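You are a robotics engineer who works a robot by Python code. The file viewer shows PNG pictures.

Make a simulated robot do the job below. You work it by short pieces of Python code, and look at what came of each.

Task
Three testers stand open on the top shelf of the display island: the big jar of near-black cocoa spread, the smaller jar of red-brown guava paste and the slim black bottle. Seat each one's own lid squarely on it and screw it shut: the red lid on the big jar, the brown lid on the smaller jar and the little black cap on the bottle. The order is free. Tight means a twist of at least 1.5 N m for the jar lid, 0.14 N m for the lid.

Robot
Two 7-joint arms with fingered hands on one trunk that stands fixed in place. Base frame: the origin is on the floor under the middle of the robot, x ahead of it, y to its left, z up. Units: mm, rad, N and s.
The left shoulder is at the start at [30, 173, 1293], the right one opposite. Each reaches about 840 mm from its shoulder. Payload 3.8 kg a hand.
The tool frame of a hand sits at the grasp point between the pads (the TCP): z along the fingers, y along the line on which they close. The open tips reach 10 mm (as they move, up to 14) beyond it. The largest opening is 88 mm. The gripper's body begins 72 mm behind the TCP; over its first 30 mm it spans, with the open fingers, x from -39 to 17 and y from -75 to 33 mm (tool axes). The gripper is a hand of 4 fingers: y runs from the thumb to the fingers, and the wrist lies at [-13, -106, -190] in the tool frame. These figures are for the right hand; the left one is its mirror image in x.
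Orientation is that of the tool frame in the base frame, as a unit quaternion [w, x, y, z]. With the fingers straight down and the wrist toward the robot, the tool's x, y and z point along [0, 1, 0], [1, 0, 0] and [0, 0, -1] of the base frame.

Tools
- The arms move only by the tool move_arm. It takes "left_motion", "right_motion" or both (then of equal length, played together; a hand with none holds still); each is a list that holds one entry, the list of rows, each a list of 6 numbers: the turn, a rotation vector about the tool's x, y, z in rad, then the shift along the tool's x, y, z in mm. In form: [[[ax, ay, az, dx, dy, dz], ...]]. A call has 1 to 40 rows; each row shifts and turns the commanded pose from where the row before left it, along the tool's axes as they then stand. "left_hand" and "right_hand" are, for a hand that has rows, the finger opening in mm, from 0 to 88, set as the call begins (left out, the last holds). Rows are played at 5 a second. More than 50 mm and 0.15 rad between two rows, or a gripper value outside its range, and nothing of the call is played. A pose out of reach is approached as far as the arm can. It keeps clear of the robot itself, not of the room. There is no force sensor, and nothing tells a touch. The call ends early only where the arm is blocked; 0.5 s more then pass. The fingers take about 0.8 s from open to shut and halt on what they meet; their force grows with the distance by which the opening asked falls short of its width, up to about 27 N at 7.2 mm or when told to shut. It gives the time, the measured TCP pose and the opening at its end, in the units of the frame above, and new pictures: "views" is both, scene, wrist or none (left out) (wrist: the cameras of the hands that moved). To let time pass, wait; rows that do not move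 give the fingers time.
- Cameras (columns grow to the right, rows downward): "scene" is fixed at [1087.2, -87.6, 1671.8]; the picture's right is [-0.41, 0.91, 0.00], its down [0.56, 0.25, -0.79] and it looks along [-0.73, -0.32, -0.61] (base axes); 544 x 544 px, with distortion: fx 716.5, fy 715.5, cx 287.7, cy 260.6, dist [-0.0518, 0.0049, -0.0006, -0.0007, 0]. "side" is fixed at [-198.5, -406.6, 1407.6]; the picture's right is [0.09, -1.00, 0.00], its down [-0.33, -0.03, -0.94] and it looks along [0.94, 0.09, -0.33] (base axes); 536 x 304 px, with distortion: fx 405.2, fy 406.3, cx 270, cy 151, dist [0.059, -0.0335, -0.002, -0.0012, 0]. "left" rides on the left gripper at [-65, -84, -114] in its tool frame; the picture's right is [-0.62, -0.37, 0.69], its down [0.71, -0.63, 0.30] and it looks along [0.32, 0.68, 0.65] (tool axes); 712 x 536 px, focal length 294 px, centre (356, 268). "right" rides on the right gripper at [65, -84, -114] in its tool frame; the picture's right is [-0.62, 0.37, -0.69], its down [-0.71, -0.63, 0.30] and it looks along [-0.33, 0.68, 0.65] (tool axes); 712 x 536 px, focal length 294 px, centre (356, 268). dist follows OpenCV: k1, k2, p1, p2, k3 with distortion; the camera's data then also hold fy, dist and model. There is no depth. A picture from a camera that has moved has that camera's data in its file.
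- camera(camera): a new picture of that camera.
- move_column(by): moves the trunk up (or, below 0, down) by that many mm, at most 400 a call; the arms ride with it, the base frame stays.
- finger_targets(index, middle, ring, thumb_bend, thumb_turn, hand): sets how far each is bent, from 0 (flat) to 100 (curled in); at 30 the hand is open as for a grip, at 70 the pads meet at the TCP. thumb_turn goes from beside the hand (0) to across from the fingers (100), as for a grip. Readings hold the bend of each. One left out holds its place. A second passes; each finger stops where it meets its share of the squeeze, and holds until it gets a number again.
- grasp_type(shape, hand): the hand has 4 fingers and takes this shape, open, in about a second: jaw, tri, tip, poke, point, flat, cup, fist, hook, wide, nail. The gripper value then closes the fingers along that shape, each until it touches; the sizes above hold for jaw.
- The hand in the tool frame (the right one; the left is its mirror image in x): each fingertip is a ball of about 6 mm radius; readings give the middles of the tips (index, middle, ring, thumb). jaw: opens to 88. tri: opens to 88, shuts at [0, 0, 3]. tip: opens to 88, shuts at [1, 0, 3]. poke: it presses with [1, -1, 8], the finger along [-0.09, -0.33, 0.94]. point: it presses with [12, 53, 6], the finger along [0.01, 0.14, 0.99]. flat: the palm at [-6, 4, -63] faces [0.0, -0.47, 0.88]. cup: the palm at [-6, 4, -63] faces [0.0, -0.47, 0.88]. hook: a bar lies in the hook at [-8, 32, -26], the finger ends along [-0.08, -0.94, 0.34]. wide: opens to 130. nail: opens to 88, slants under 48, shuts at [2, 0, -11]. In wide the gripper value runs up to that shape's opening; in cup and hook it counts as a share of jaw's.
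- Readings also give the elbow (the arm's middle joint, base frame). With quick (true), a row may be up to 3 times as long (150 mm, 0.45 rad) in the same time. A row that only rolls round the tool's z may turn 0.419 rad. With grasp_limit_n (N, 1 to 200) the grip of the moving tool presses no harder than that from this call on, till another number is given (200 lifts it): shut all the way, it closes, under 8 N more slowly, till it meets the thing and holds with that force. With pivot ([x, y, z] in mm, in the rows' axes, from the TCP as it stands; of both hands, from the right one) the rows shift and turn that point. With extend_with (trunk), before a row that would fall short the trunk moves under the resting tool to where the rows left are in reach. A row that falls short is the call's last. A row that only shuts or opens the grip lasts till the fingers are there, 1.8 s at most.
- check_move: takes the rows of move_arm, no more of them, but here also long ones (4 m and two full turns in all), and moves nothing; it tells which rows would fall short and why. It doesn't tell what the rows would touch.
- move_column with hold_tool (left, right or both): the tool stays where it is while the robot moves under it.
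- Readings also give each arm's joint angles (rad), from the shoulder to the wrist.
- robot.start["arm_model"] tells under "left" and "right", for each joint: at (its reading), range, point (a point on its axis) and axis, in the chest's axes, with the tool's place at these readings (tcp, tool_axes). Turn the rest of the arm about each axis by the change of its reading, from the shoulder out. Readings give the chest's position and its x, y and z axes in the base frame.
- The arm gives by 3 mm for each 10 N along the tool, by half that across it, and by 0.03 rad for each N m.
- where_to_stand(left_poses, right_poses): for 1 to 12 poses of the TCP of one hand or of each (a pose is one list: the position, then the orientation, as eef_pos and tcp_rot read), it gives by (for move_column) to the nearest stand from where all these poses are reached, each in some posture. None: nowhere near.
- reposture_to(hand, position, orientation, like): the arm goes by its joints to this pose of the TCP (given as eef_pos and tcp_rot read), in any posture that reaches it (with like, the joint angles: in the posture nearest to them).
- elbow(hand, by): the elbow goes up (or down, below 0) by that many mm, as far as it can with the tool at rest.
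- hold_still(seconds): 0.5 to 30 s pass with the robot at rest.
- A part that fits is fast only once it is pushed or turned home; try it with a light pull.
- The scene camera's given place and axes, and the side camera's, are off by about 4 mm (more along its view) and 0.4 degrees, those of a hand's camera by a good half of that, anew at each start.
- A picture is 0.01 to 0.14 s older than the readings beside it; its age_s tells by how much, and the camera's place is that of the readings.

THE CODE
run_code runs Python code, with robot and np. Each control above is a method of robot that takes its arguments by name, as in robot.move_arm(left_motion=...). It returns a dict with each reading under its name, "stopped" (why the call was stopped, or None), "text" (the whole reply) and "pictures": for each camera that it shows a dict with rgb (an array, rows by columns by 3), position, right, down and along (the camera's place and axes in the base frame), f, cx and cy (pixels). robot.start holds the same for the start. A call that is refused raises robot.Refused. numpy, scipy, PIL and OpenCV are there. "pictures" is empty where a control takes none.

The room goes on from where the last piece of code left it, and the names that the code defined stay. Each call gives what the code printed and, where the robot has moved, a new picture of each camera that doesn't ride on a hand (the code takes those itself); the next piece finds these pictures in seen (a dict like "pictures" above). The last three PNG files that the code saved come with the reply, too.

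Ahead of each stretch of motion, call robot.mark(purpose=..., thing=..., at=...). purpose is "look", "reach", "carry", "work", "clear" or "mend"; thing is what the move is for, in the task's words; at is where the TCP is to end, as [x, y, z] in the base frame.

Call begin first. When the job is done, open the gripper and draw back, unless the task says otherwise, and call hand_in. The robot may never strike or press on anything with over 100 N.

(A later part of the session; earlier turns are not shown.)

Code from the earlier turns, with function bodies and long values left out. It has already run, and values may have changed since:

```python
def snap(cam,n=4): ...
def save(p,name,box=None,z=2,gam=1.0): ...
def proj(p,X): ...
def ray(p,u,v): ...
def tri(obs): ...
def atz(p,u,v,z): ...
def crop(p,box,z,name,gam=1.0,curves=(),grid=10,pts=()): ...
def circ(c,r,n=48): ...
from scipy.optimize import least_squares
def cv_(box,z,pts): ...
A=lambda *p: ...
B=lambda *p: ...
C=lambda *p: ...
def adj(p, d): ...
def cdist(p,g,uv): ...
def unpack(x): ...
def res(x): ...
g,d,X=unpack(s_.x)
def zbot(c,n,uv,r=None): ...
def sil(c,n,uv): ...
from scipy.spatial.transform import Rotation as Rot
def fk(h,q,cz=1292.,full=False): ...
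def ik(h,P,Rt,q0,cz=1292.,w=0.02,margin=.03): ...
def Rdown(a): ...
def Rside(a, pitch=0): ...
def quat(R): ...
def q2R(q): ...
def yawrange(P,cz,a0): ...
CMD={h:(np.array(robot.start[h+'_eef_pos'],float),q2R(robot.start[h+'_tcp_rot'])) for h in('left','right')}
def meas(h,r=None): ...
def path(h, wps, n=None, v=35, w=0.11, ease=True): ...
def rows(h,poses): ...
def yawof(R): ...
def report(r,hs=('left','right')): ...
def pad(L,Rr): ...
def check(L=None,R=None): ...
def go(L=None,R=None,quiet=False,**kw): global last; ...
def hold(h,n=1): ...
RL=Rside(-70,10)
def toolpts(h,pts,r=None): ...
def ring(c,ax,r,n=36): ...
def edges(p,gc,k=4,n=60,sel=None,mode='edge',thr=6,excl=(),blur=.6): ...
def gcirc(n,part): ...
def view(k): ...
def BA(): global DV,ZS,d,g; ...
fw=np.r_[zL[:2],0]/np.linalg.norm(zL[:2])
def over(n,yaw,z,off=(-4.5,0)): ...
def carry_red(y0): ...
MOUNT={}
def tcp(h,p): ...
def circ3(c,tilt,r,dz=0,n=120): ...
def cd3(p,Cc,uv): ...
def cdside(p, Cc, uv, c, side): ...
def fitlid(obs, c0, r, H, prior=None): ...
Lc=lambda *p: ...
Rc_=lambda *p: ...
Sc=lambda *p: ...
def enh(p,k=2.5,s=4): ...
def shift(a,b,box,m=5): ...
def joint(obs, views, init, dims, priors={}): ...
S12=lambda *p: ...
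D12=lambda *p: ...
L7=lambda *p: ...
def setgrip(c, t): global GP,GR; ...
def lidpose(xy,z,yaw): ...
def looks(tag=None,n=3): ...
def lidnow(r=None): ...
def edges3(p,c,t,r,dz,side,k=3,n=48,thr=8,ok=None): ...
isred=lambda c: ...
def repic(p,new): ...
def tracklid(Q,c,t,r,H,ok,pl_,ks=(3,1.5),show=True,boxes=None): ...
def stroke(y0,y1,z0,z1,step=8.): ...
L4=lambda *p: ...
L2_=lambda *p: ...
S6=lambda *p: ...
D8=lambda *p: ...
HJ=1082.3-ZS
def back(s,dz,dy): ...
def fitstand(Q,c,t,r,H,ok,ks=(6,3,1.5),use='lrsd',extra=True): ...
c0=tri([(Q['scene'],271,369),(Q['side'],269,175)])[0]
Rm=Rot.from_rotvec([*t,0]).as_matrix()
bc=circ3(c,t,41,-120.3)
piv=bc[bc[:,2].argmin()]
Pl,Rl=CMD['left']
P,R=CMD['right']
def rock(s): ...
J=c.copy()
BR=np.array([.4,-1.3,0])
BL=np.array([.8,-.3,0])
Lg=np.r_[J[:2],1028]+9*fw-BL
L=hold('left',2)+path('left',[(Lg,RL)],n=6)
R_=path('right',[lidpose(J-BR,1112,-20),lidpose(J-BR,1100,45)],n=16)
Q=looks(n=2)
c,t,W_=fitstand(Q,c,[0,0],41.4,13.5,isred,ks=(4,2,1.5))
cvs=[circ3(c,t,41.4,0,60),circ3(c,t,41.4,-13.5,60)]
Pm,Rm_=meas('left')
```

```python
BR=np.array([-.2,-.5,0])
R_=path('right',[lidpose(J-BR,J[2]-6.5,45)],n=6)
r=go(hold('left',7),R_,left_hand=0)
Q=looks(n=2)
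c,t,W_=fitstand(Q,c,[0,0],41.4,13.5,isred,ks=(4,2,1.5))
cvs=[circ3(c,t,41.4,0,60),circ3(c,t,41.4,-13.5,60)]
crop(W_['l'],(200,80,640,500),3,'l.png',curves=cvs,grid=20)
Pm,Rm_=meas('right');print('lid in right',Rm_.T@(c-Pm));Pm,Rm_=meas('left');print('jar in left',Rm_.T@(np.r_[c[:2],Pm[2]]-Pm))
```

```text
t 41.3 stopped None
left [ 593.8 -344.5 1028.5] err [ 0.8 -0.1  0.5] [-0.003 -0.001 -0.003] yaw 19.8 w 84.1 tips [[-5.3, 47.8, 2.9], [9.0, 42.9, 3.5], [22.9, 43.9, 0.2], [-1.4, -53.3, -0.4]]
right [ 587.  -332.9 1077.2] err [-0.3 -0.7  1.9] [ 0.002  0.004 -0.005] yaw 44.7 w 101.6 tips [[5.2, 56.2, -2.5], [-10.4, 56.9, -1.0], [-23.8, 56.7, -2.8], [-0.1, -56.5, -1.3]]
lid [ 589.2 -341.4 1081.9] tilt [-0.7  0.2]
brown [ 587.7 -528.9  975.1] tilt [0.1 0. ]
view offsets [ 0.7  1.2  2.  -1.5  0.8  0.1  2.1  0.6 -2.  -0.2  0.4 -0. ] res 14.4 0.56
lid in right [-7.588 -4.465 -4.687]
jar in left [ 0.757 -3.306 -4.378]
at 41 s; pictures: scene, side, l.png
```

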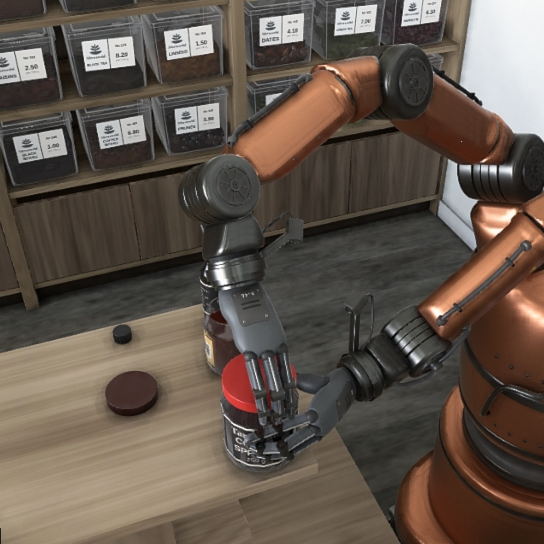

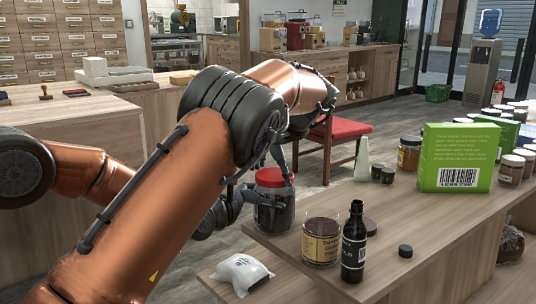

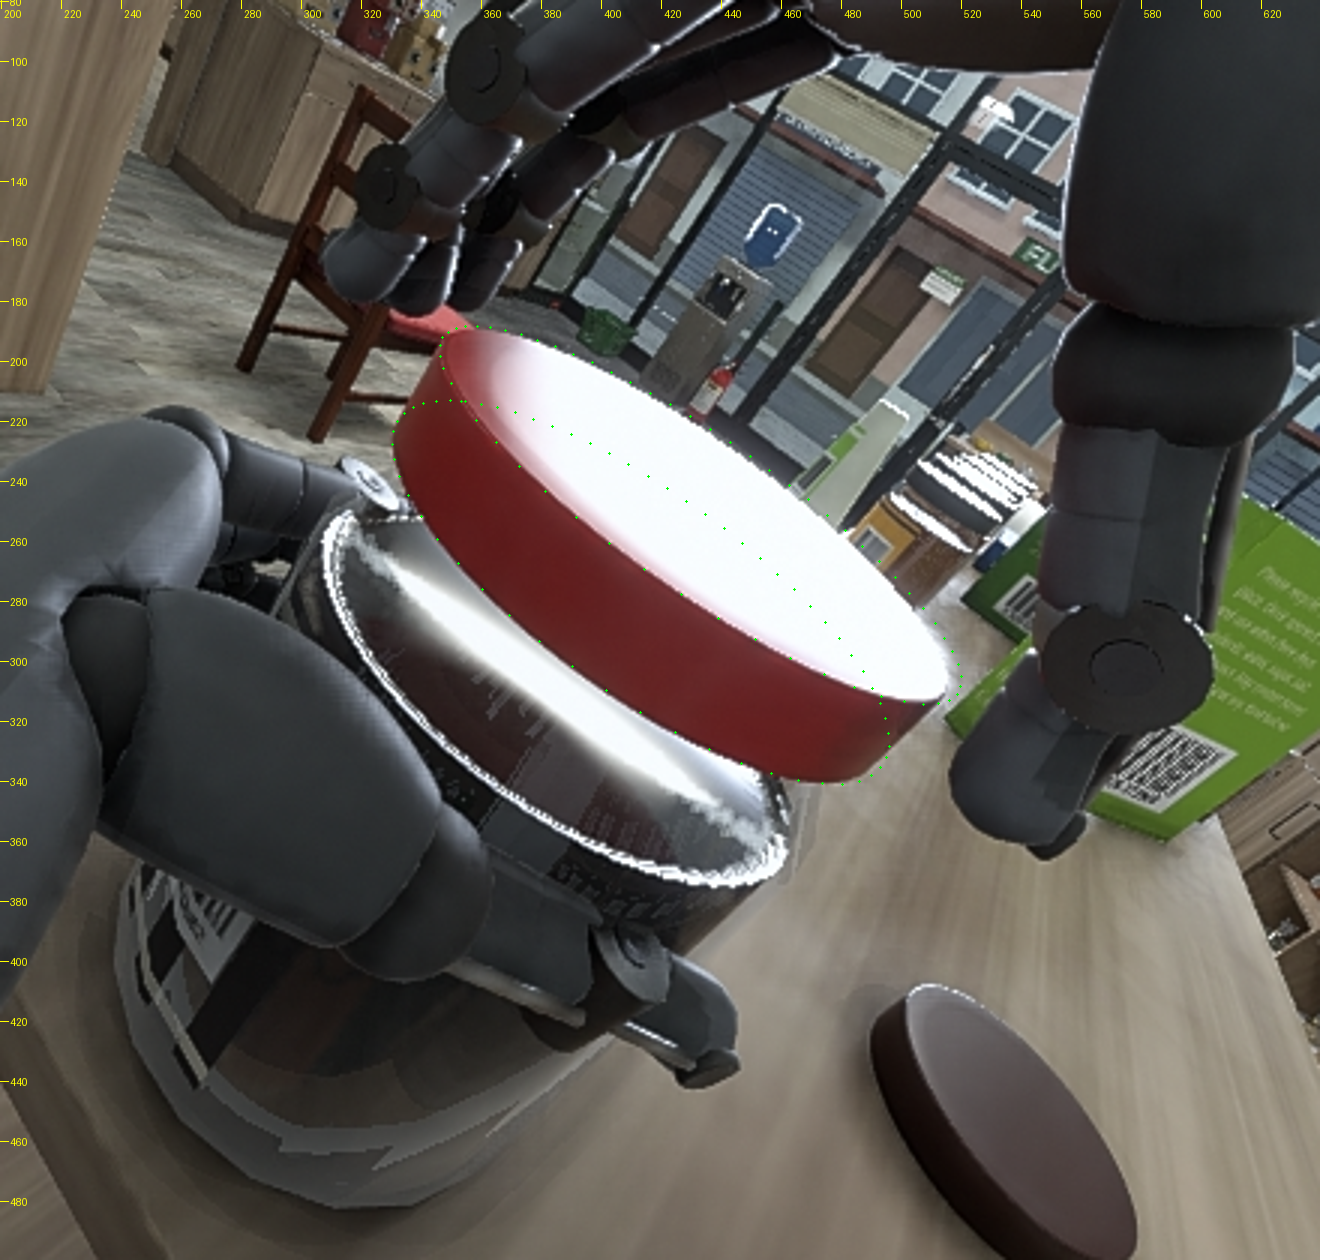

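```python
c,t,W_=fitstand(Q,c,t,41.4,13.5,isred,ks=(1.5,1.2))
c2,t2,_=fitstand(Q,c,t,41.4,13.5,isred,ks=(1.5,),use='sd')
J=c.copy();AX=(J-BR)[:2];PL=W_['l'];Q0=Q
R_=path('right',[lidpose(AX,J[2]-7.5,45)],n=3)
robot.mark(purpose='mend',thing='red lid',at=[float(x) for x in R_[-1][0]])
r=go(R=R_)
r=go(R=hold('right',1),right_hand=0);report(r,['left'])
Q=looks(n=2)
c,t,W_=fitstand(Q,c,t,41.4,13.5,isred,ks=(3,1.5))
cvs=[circ3(c,t,41.4,0,60),circ3(c,t,41.4,-13.5,60)]
crop(W_['l'],(260,120,600,420),3,'l.png',curves=cvs,grid=20)
crop(W_['r'],(200,200,480,480),3,'r.png',curves=cvs,grid=20)
Pm,Rm_=meas('right');print('lid in right',Rm_.T@(c-Pm))
```

```text
lid [ 589.  -341.5 1081.8] tilt [-0.4  0.5]
brown [ 587.7 -528.9  975. ] tilt [0.1 0. ]
view offsets [ 0.6  1.3  1.2 -0.9  0.5  0.2  1.6  0.4 -0.6 -0.1  0.4 -0.1] res 1.6 0.44
lid [ 589.2 -341.6 1081.9] tilt [-0.5  0.2]
brown [ 587.6 -528.8  975. ] tilt [0. 0.]
view offsets [-0.1  0.9 -0.1 -0.2  0.3 -0.   0.   0.   0.   0.   0.   0. ] res 1.5 0.39
t 42.0 stopped None
right [ 585.2 -338.  1076.3] err [-0.5 -0.5  2. ] [ 0.003  0.003 -0.003] yaw 44.8 w 101.6 tips [[5.2, 56.2, -2.5], [-10.4, 56.9, -1.0], [-23.8, 56.7, -2.8], [-0.1, -56.5, -1.3]]
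t 43.3 stopped None
right [ 585.4 -338.4 1077.7] err [-0.3 -0.9  3.4] [ 0.003  0.003 -0.003] yaw 44.8 w 80.8 tips [[5.3, 45.5, 4.1], [-8.9, 44.5, 3.7], [-24.0, 42.8, 0.3], [-0.3, -46.9, 1.9]]
t 43.3 stopped None
left [ 593.9 -344.5 1028.7] err [ 0.9 -0.1  0.7] [-0.001 -0.002 -0.002] yaw 19.9 w 83.7 tips [[-5.6, 45.4, 2.8], [8.2, 42.8, 3.9], [22.3, 44.2, 1.5], [0.2, -54.0, -0.2]]
lid [ 589.2 -341.4 1081.9] tilt [-0.3  0.2]
brown [ 587.7 -528.9  975.1] tilt [0.1 0. ]
view offsets [ 0.8  1.3  1.2 -0.3  0.7  0.9  2.  -0.4  0.1 -0.1  0.3 -0.2] res 2.2 0.46
lid in right [-4.796  0.574 -4.192]
at 43 s; pictures: scene, side, l.png, r.png
```

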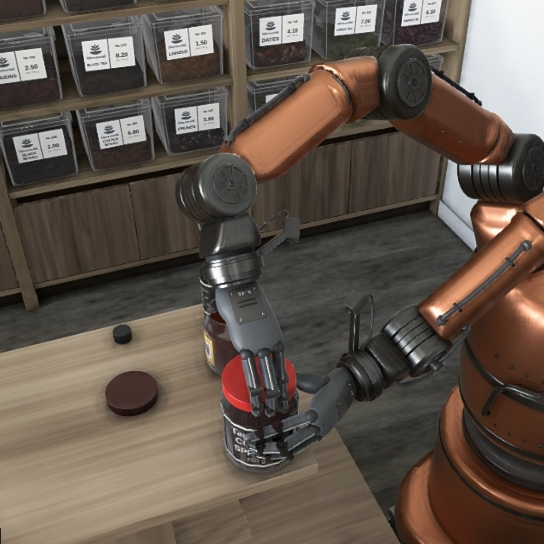

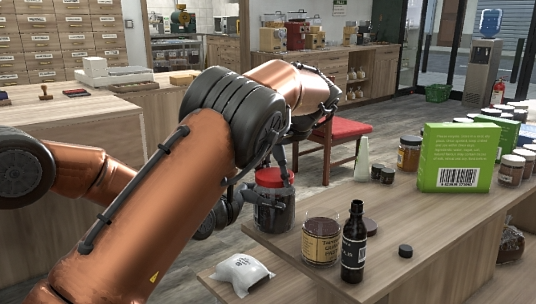

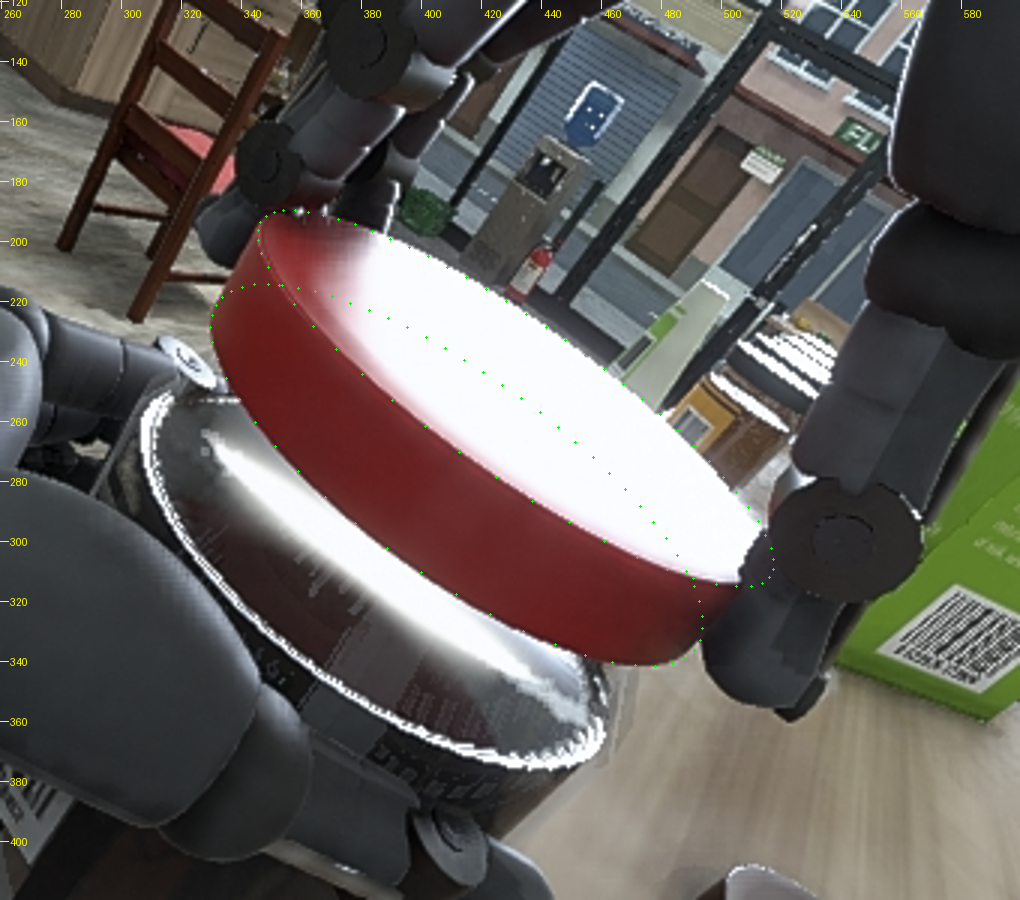

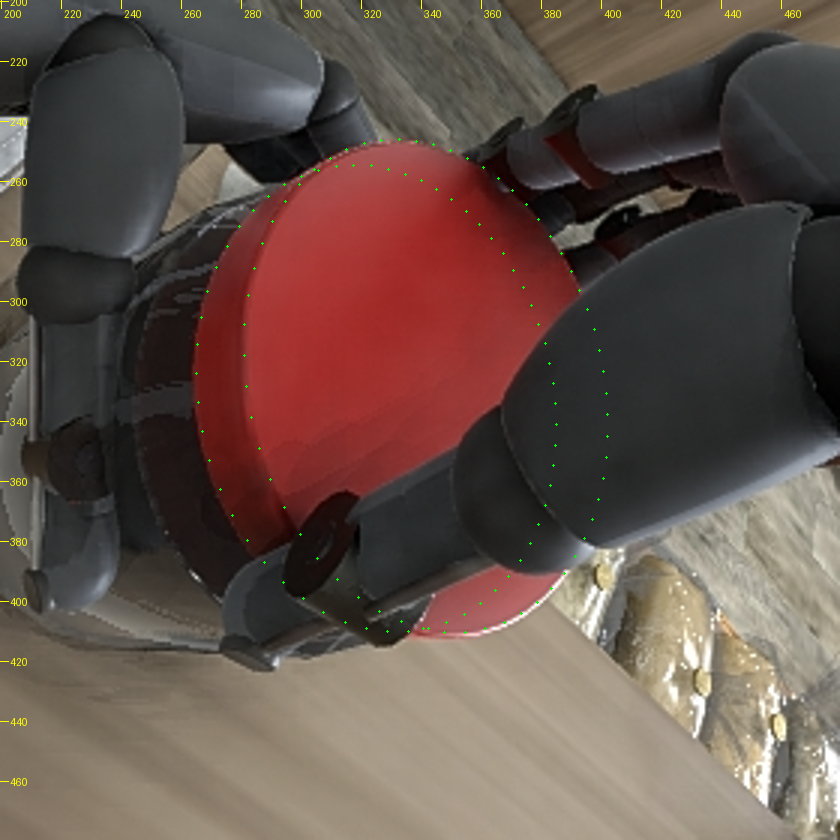

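```python
YAW=45.;ZL=J[2]-7.5
def errs(r,h):
    P,R=meas(h,r);return P-CMD[h][0],Rot.from_matrix(R@CMD[h][1].T).as_rotvec()
def turn(dy,dz=0,step=4.,pr=True):
    global YAW,ZL
    n=max(1,int(np.ceil(abs(dy)/step)))
    r=go(R=[lidpose(AX,ZL+dz*(i+1)/n,YAW-dy*(i+1)/n) for i in range(n)],quiet=True);YAW-=dy;ZL+=dz
    if pr:
        (a,b),(a2,b2)=errs(r,'right'),errs(r,'left')
        print('yaw %.0f'%YAW,'R',a.round(1),b.round(3),'L',a2.round(1),b2.round(3),'w',r['right_grip_width'],r['left_grip_width'],'\n   Rt',r['right_fingertips'],'Lt',r['left_fingertips'])
    return r
robot.mark(purpose='work',thing='red lid',at=[float(x) for x in lidpose(AX,ZL,-60)[0]])
Qa=Q
r=turn(6,step=3)
Q=looks(n=2);print('jar',shift(Qa['scene'],Q['scene'],(228,425,246,455)),shift(Qa['left'],Q['left'],(240,370,280,440),m=12))
```

```text
yaw 39 R [-1.7  0.3  3. ] [ 0.002 -0.001  0.012] L [ 1.3 -0.7  0.9] [-0.001 -0.002 -0.013] w 78.7 79.3 
   Rt [[7.5, 41.9, 4.0], [-9.2, 45.4, 2.9], [-22.7, 42.7, 0.6], [-4.5, -46.0, 1.9]] Lt [[-5.2, 46.4, 3.2], [8.8, 42.9, 3.8], [22.3, 44.2, 1.5], [0.1, -53.0, 0.2]]
jar (array([-1.125,  0.   ]), 0.97) (array([-0.375, -1.25 ]), 0.96)
at 44 s; pictures: scene, side
```

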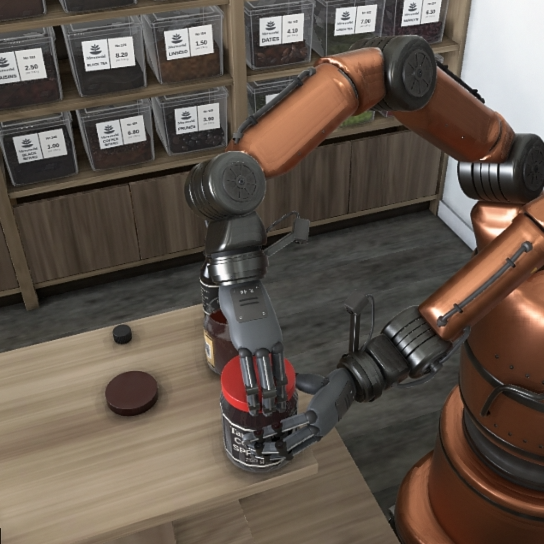

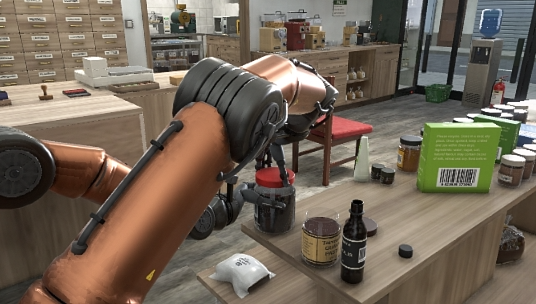

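```python
r=turn(4,step=2)
r=turn(4,step=2)
Q=looks(n=2);print('jar',shift(Qa['scene'],Q['scene'],(228,425,246,455)),shift(Qa['left'],Q['left'],(240,370,280,440),m=12))
crop(Q['left'],(220,120,600,480),3,'l.png',grid=20)
crop(Q['right'],(200,200,480,480),3,'r.png',grid=20)
```

```text
yaw 35 R [-0.7  0.1  2.1] [0.    0.004 0.028] L [ 1.4 -0.8  0.7] [-0.003  0.    -0.021] w 78.4 79.2 
   Rt [[7.5, 41.9, 4.0], [-7.7, 43.3, 3.3], [-22.7, 42.7, 0.6], [-2.9, -45.5, 1.8]] Lt [[-5.5, 46.7, 2.6], [8.8, 42.9, 3.8], [22.9, 44.7, 1.4], [0.1, -53.0, 0.2]]
yaw 31 R [-0.6  0.1  2.2] [0.001 0.006 0.028] L [ 1.6 -2.3  1.2] [-0.002  0.002 -0.028] w 78.4 80.6 
   Rt [[7.5, 41.9, 4.0], [-7.7, 43.3, 3.3], [-23.3, 41.6, -0.5], [-2.0, -46.6, 2.1]] Lt [[-4.9, 47.5, 2.5], [9.1, 42.6, 4.6], [23.1, 43.9, 1.5], [0.1, -53.0, 0.2]]
jar (array([-2.75 , -0.375]), 0.91) (array([-0.25 , -3.375]), 0.88)
at 46 s; pictures: scene, side, l.png, r.png
```

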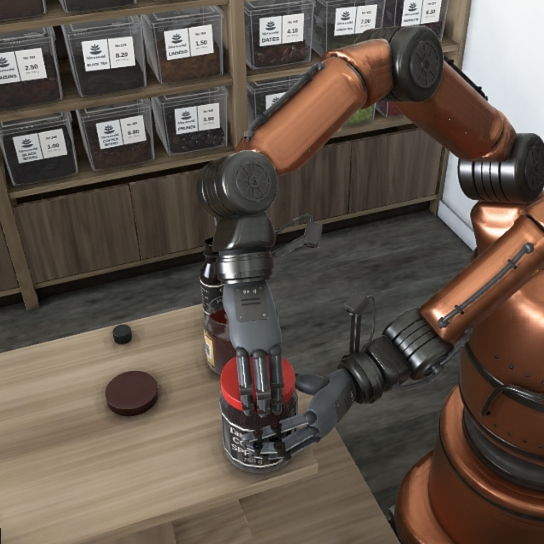

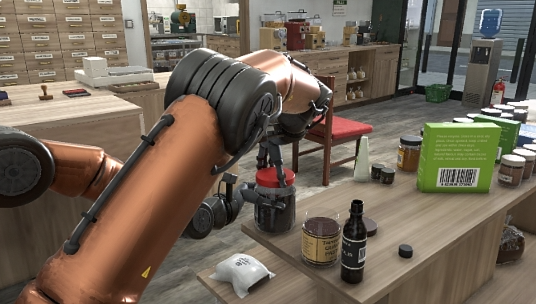

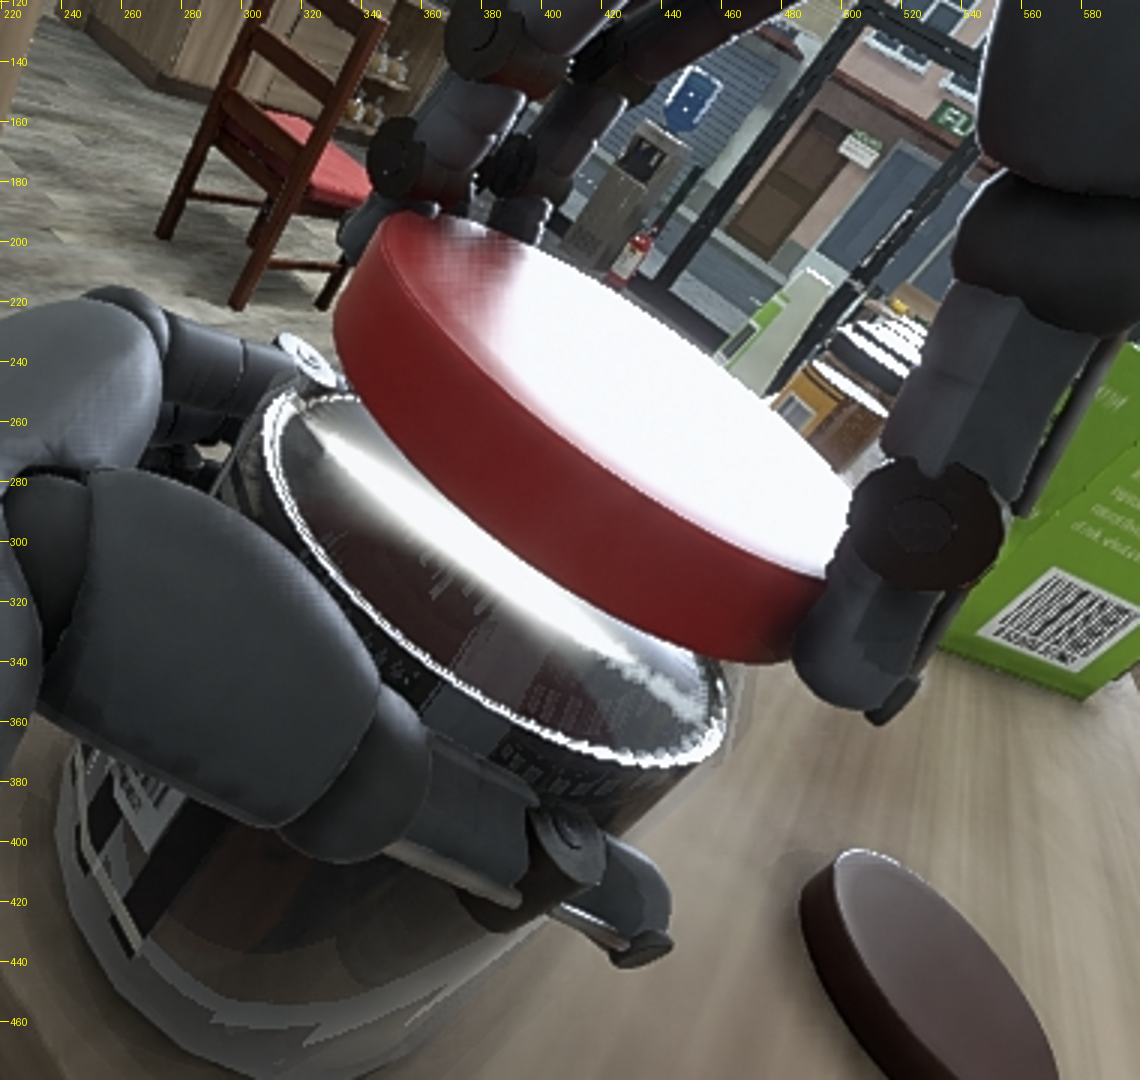

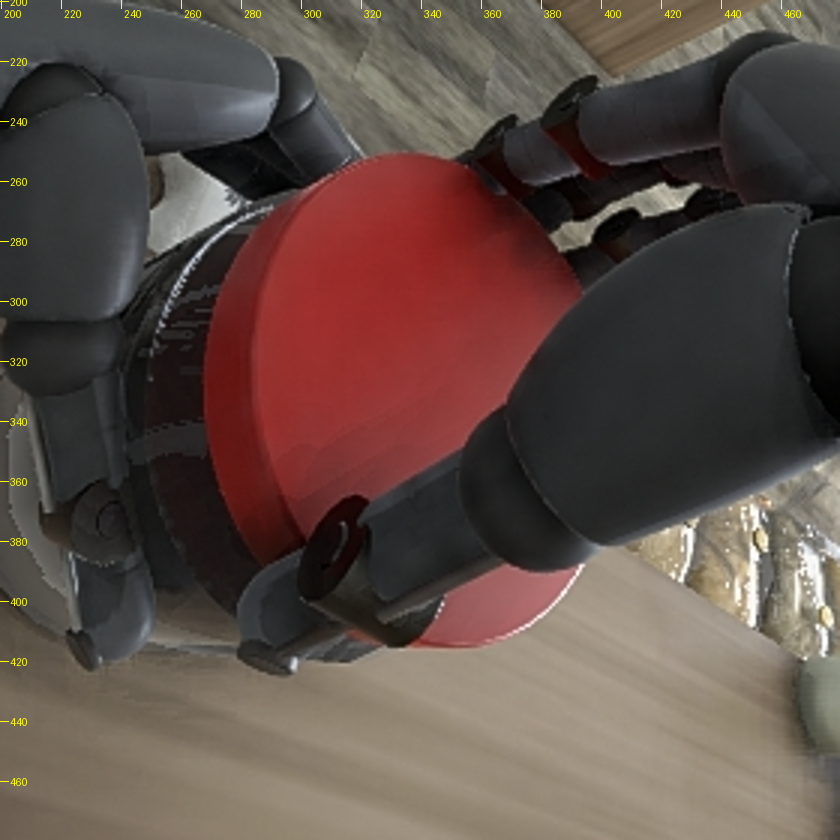

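```python
for i in range(2):
    r=turn(4,step=2)
    Q=looks(n=2);print('jar',shift(Qa['scene'],Q['scene'],(232,425,248,455),m=10),shift(Qa['left'],Q['left'],(240,370,280,440),m=12))
c,t,W_=fitstand(Q,c,t,41.4,13.5,isred,ks=(3,1.5));Pm,Rm_=meas('right');print('lid in right',Rm_.T@(c-Pm))
crop(Q['left'],(220,120,600,480),3,'l.png',grid=20)
crop(Q['right'],(200,200,480,480),3,'r.png',grid=20)
```

```text
yaw 27 R [-1.   0.1  1.1] [0.001 0.006 0.039] L [ 1.6 -2.2  1.3] [-0.003  0.001 -0.031] w 78.3 81.2 
   Rt [[6.2, 41.7, 4.2], [-8.6, 44.5, 3.4], [-23.3, 41.6, -0.5], [-0.9, -47.4, 1.3]] Lt [[-4.9, 47.5, 2.5], [9.1, 42.6, 4.6], [23.1, 43.9, 1.5], [0.1, -53.0, 0.2]]
jar (array([-3.25 , -0.625]), 0.9) (array([ 0.25 , -3.375]), 0.85)
yaw 23 R [0.  0.8 1.7] [0.001 0.009 0.041] L [ 1.8 -2.3  1.3] [-0.003 -0.001 -0.036] w 78.4 81.3 
   Rt [[6.2, 41.7, 4.2], [-8.6, 44.5, 3.4], [-23.3, 41.6, -0.5], [-0.9, -47.4, 1.3]] Lt [[-4.9, 47.5, 2.5], [9.1, 42.6, 4.6], [23.1, 43.9, 1.5], [0.5, -54.3, 0.3]]
jar (array([-3.625, -0.625]), 0.88) (array([ 0.25, -3.75]), 0.83)
lid [ 590.3 -342.9 1081.5] tilt [0.  0.5]
brown [ 587.7 -528.9  975.1] tilt [0.1 0. ]
view offsets [ 1.8  0.3  3.1 -0.5  0.3  0.9  1.  -0.3  1.   0.1  0.9 -0.3] res 3.1 0.45
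lid in right [-7.843 -0.474 -5.553]
at 47 s; pictures: scene, side, l.png, r.png
```

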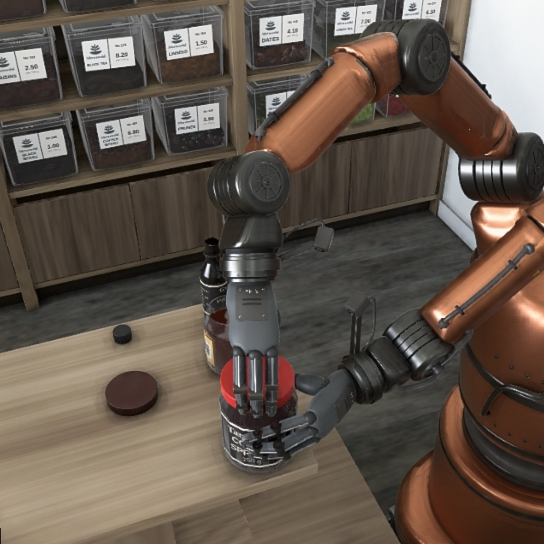

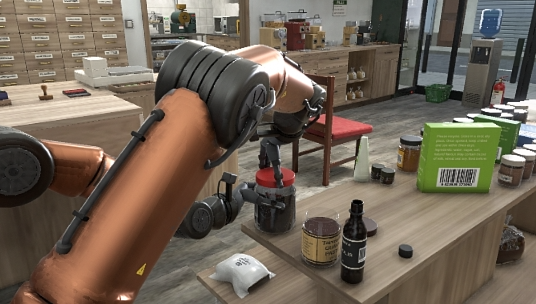

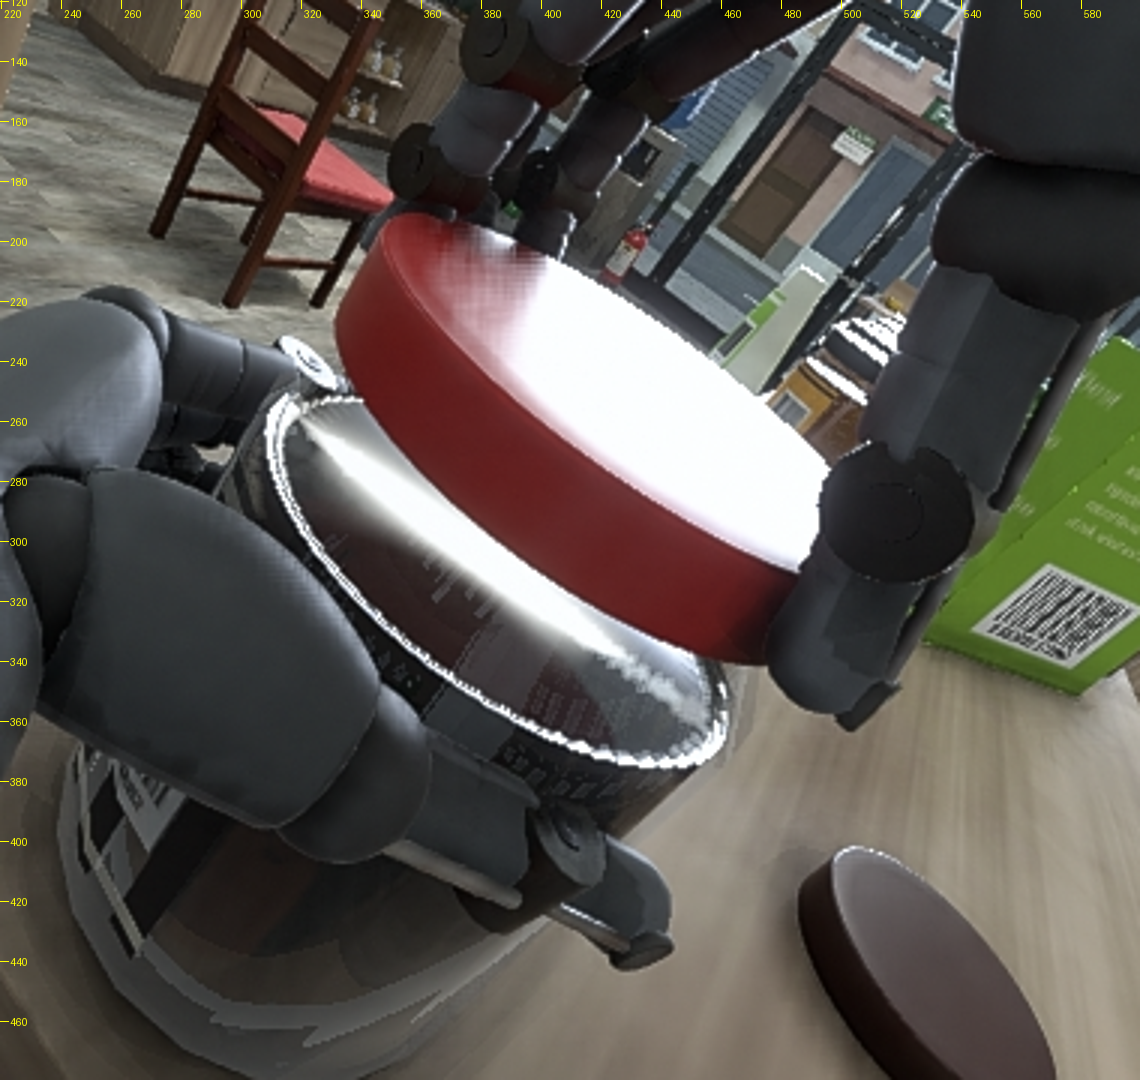

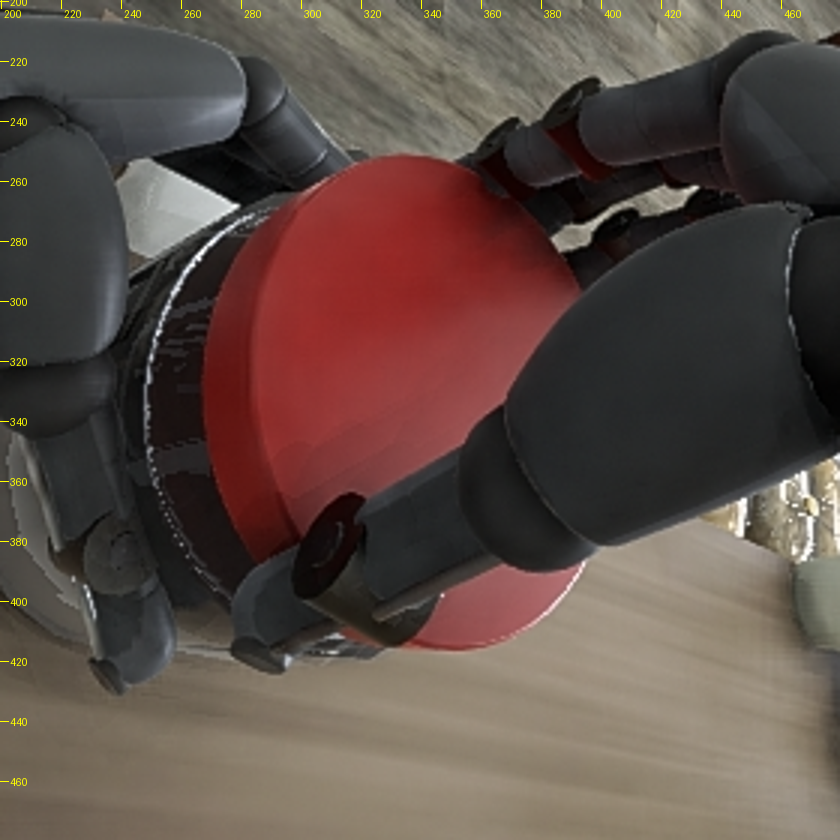

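```python
AX=AX+[.5,-.7]
for i in range(3):
    r=turn(4,step=2)
    Q=looks(n=1);print('jar',shift(Qa['scene'],Q['scene'],(232,425,248,455),m=10),shift(Qa['left'],Q['left'],(240,370,280,440),m=12))
    e=errs(r,'right')
    if e[1][2]>.056 or np.linalg.norm(e[0][:2])>3:break
c,t,W_=fitstand(Q,c,t,41.4,13.5,isred,ks=(3,1.5));Pm,Rm_=meas('right');print('lid in right',Rm_.T@(c-Pm))
crop(Q['left'],(220,120,600,480),3,'l.png',grid=20)
crop(Q['right'],(200,200,480,480),3,'r.png',grid=20)
```

```text
yaw 19 R [0.5 3.9 3.4] [0.007 0.007 0.031] L [ 0.  -0.9  1.6] [-0.003  0.002 -0.03 ] w 76.9 81.4 
   Rt [[5.2, 39.1, 4.4], [-9.1, 43.1, 2.3], [-24.3, 41.2, -0.6], [11.8, -42.6, 3.0]] Lt [[-4.9, 47.5, 2.5], [9.1, 42.6, 4.6], [23.1, 43.9, 1.5], [-0.1, -53.6, 0.5]]
jar (array([-4.5  , -0.875]), 0.89) (array([ 0.75, -3.75]), 0.85)
lid [ 590.8 -344.9 1081.9] tilt [0.6 0.8]
brown [ 587.6 -528.9  975.1] tilt [0.1 0. ]
view offsets [ 0.5  0.9  1.1 -0.2  0.1  0.6  0.3  0.3  0.7 -0.   0.8 -0.2] res 2.6 0.47
lid in right [-11.824  -2.145  -4.253]
at 48 s; pictures: scene, side, l.png, r.png
```

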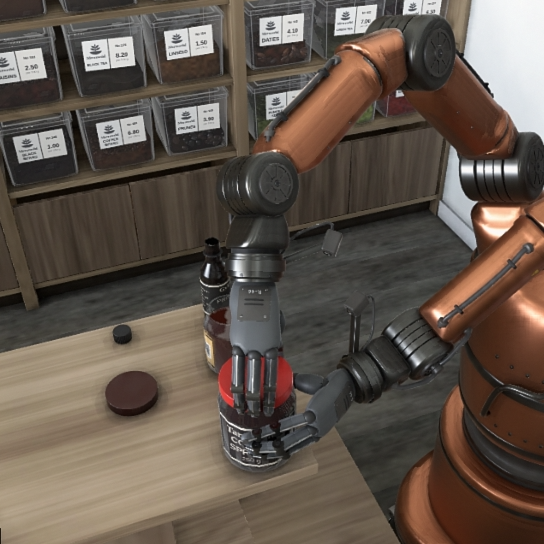

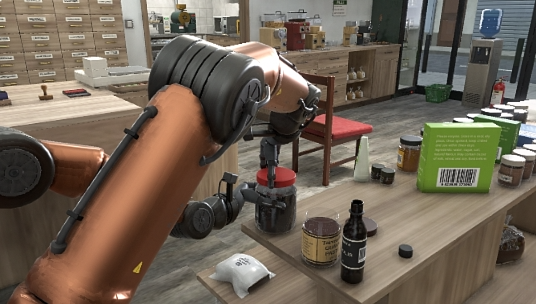

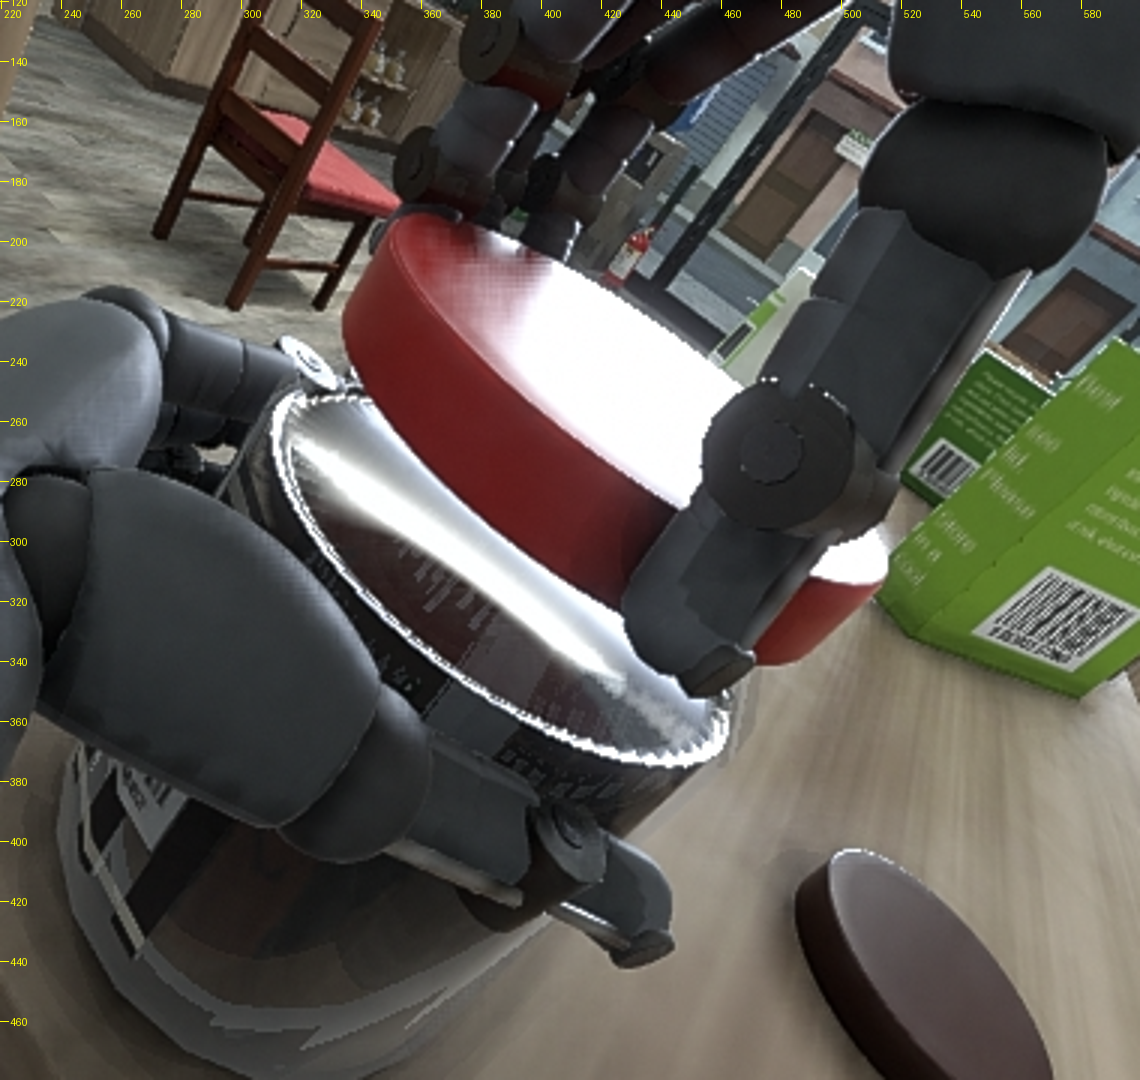

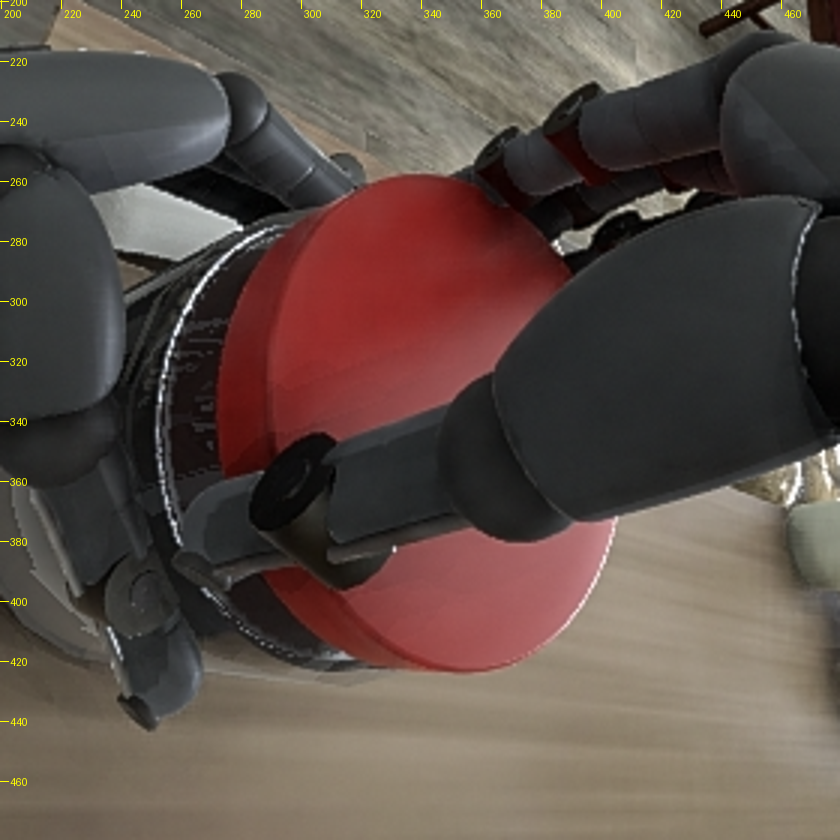

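```python
print(r['right_bend'],r['left_bend'])
GP=np.array([-.5,0,0]);AX=(J-BR)[:2]+[.2,-.4]
R_=hold('right',2)+[lidpose(AX,ZL+.5,YAW+3)]*2;YAW+=3;ZL+=.5
robot.mark(purpose='mend',thing='red lid',at=[float(x) for x in R_[-1][0]])
r=go(R=R_,right_hand=98);report(r,['left'])
Q=looks(n=2)
c,t,W_=fitstand(Q,J,[0,0],41.4,13.5,isred,ks=(3,1.5));Pm,Rm_=meas('right');print('lid in right',Rm_.T@(c-Pm))
crop(Q['left'],(220,120,600,480),3,'l.png',grid=20)
crop(Q['right'],(200,200,480,480),3,'r.png',grid=20)
```

```text
[39.0, 37.0, 38.0, 34.0, 93.0] [32.0, 36.0, 35.0, 36.0, 97.0]
t 50.0 stopped None
right [ 589.5 -340.9 1075.7] err [0.3 0.1 0.9] [0.003 0.005 0.003] yaw 22.2 w 94.3 tips [[5.0, 51.7, 1.0], [-10.7, 54.5, 1.2], [-23.0, 54.9, -2.9], [-0.7, -54.7, -1.0]]
t 50.0 stopped None
left [ 594.  -347.1 1029.3] err [ 1.  -2.7  1.3] [-0.    -0.003 -0.003] yaw 19.8 w 81.3 tips [[-4.9, 47.5, 2.5], [9.1, 42.6, 4.6], [23.1, 43.9, 1.5], [-0.9, -52.9, 0.5]]
lid [ 590.1 -344.7 1081.8] tilt [-0.3  0.7]
brown [ 587.7 -528.9  975. ] tilt [0.1 0. ]
view offsets [ 0.6  0.7  2.6 -1.3  0.5  0.2  1.1  0.1  0.4  0.2  0.9 -0. ] res 2.7 0.47
lid in right [-3.751 -0.876 -6.068]
at 50 s; pictures: scene, side, l.png, r.png
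```

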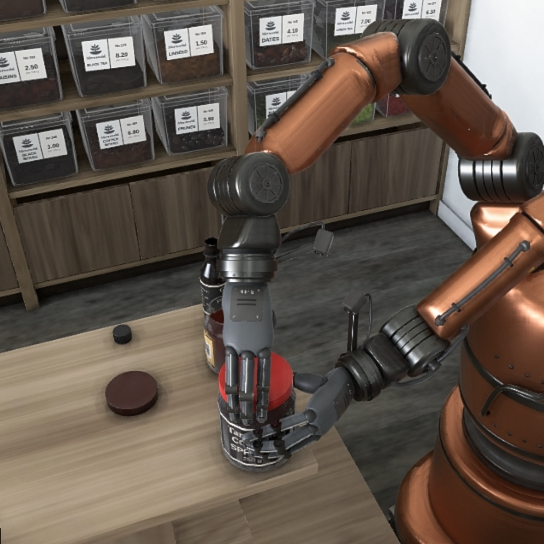

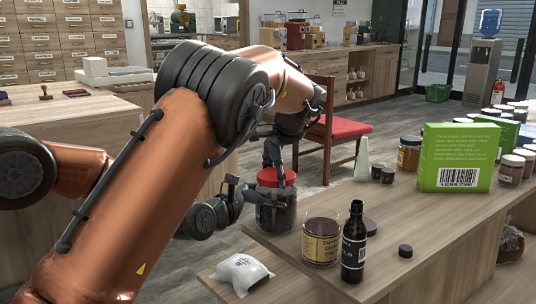

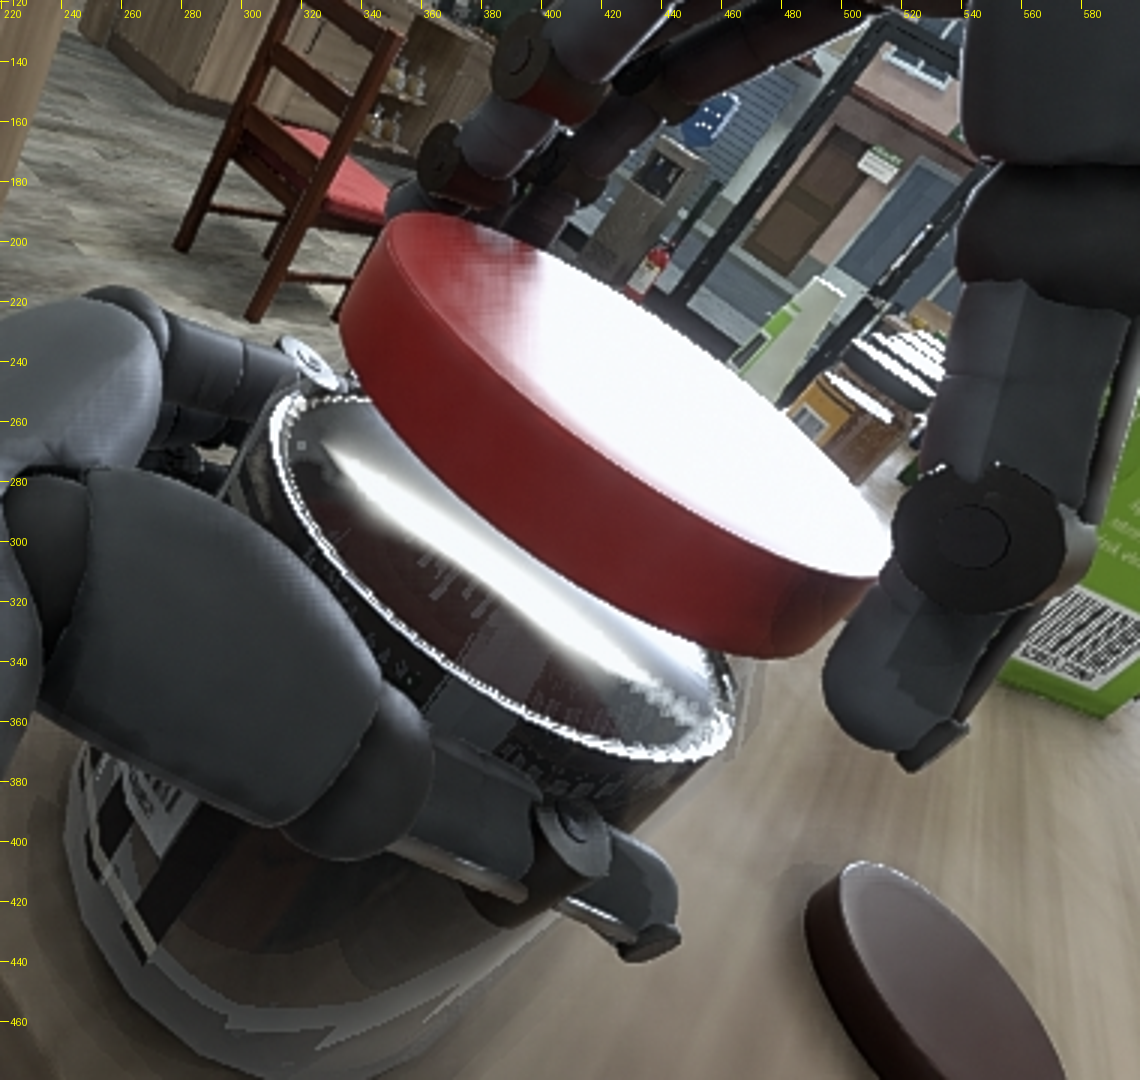

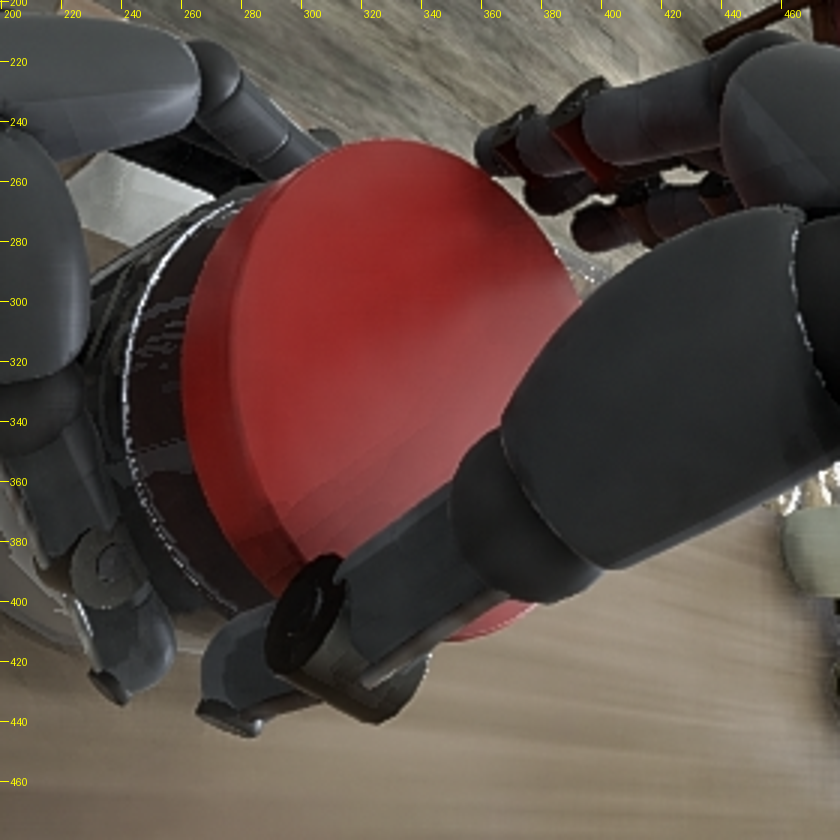

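```python
NOM={'right':np.array([65.,-84,-114]),'left':np.array([-65.,-84,-114])}
def inhand(pa,c,r,H,ok,t=(0,0),ks=(5,2.5,1.5)):
    # lid centre in the right tool frame, from the right camera alone (pa: mount-adjusted picture)
    raw=adj(pa,-d['right']);Rc=np.c_[raw['right'],raw['down'],raw['along']];R=Rot.from_matrix(Rc@MOUNT['right'][1].T).as_matrix();P=raw['position']-R@NOM['right']
    c=np.array(c,float)
    for k in ks:
        E=[(dz,sd,edges3(pa,c,t,r,dz,sd,k,ok=ok)) for dz,sd in((0,'far'),(0,'near'),(-H,'near'))]
        f=lambda x:np.concatenate([cdside(pa,circ3(x,t,r,dz),uv,None,sd) for dz,sd,uv in E if len(uv)])
        s=least_squares(f,c,loss='soft_l1',f_scale=.5);c=s.x
    return (R.T@(c-P)).round(1)
ih=inhand(Q['right'],c,41.4,13.5,isred);print('now',ih,'first deep grip',inhand(Qa['right'],J,41.4,13.5,isred))
```

```text
now [-2.6 -3.6 -5.6] first deep grip [-3.9 -1.5 -5.1]
at 50 s; pictures: none, as the robot has not moved
```

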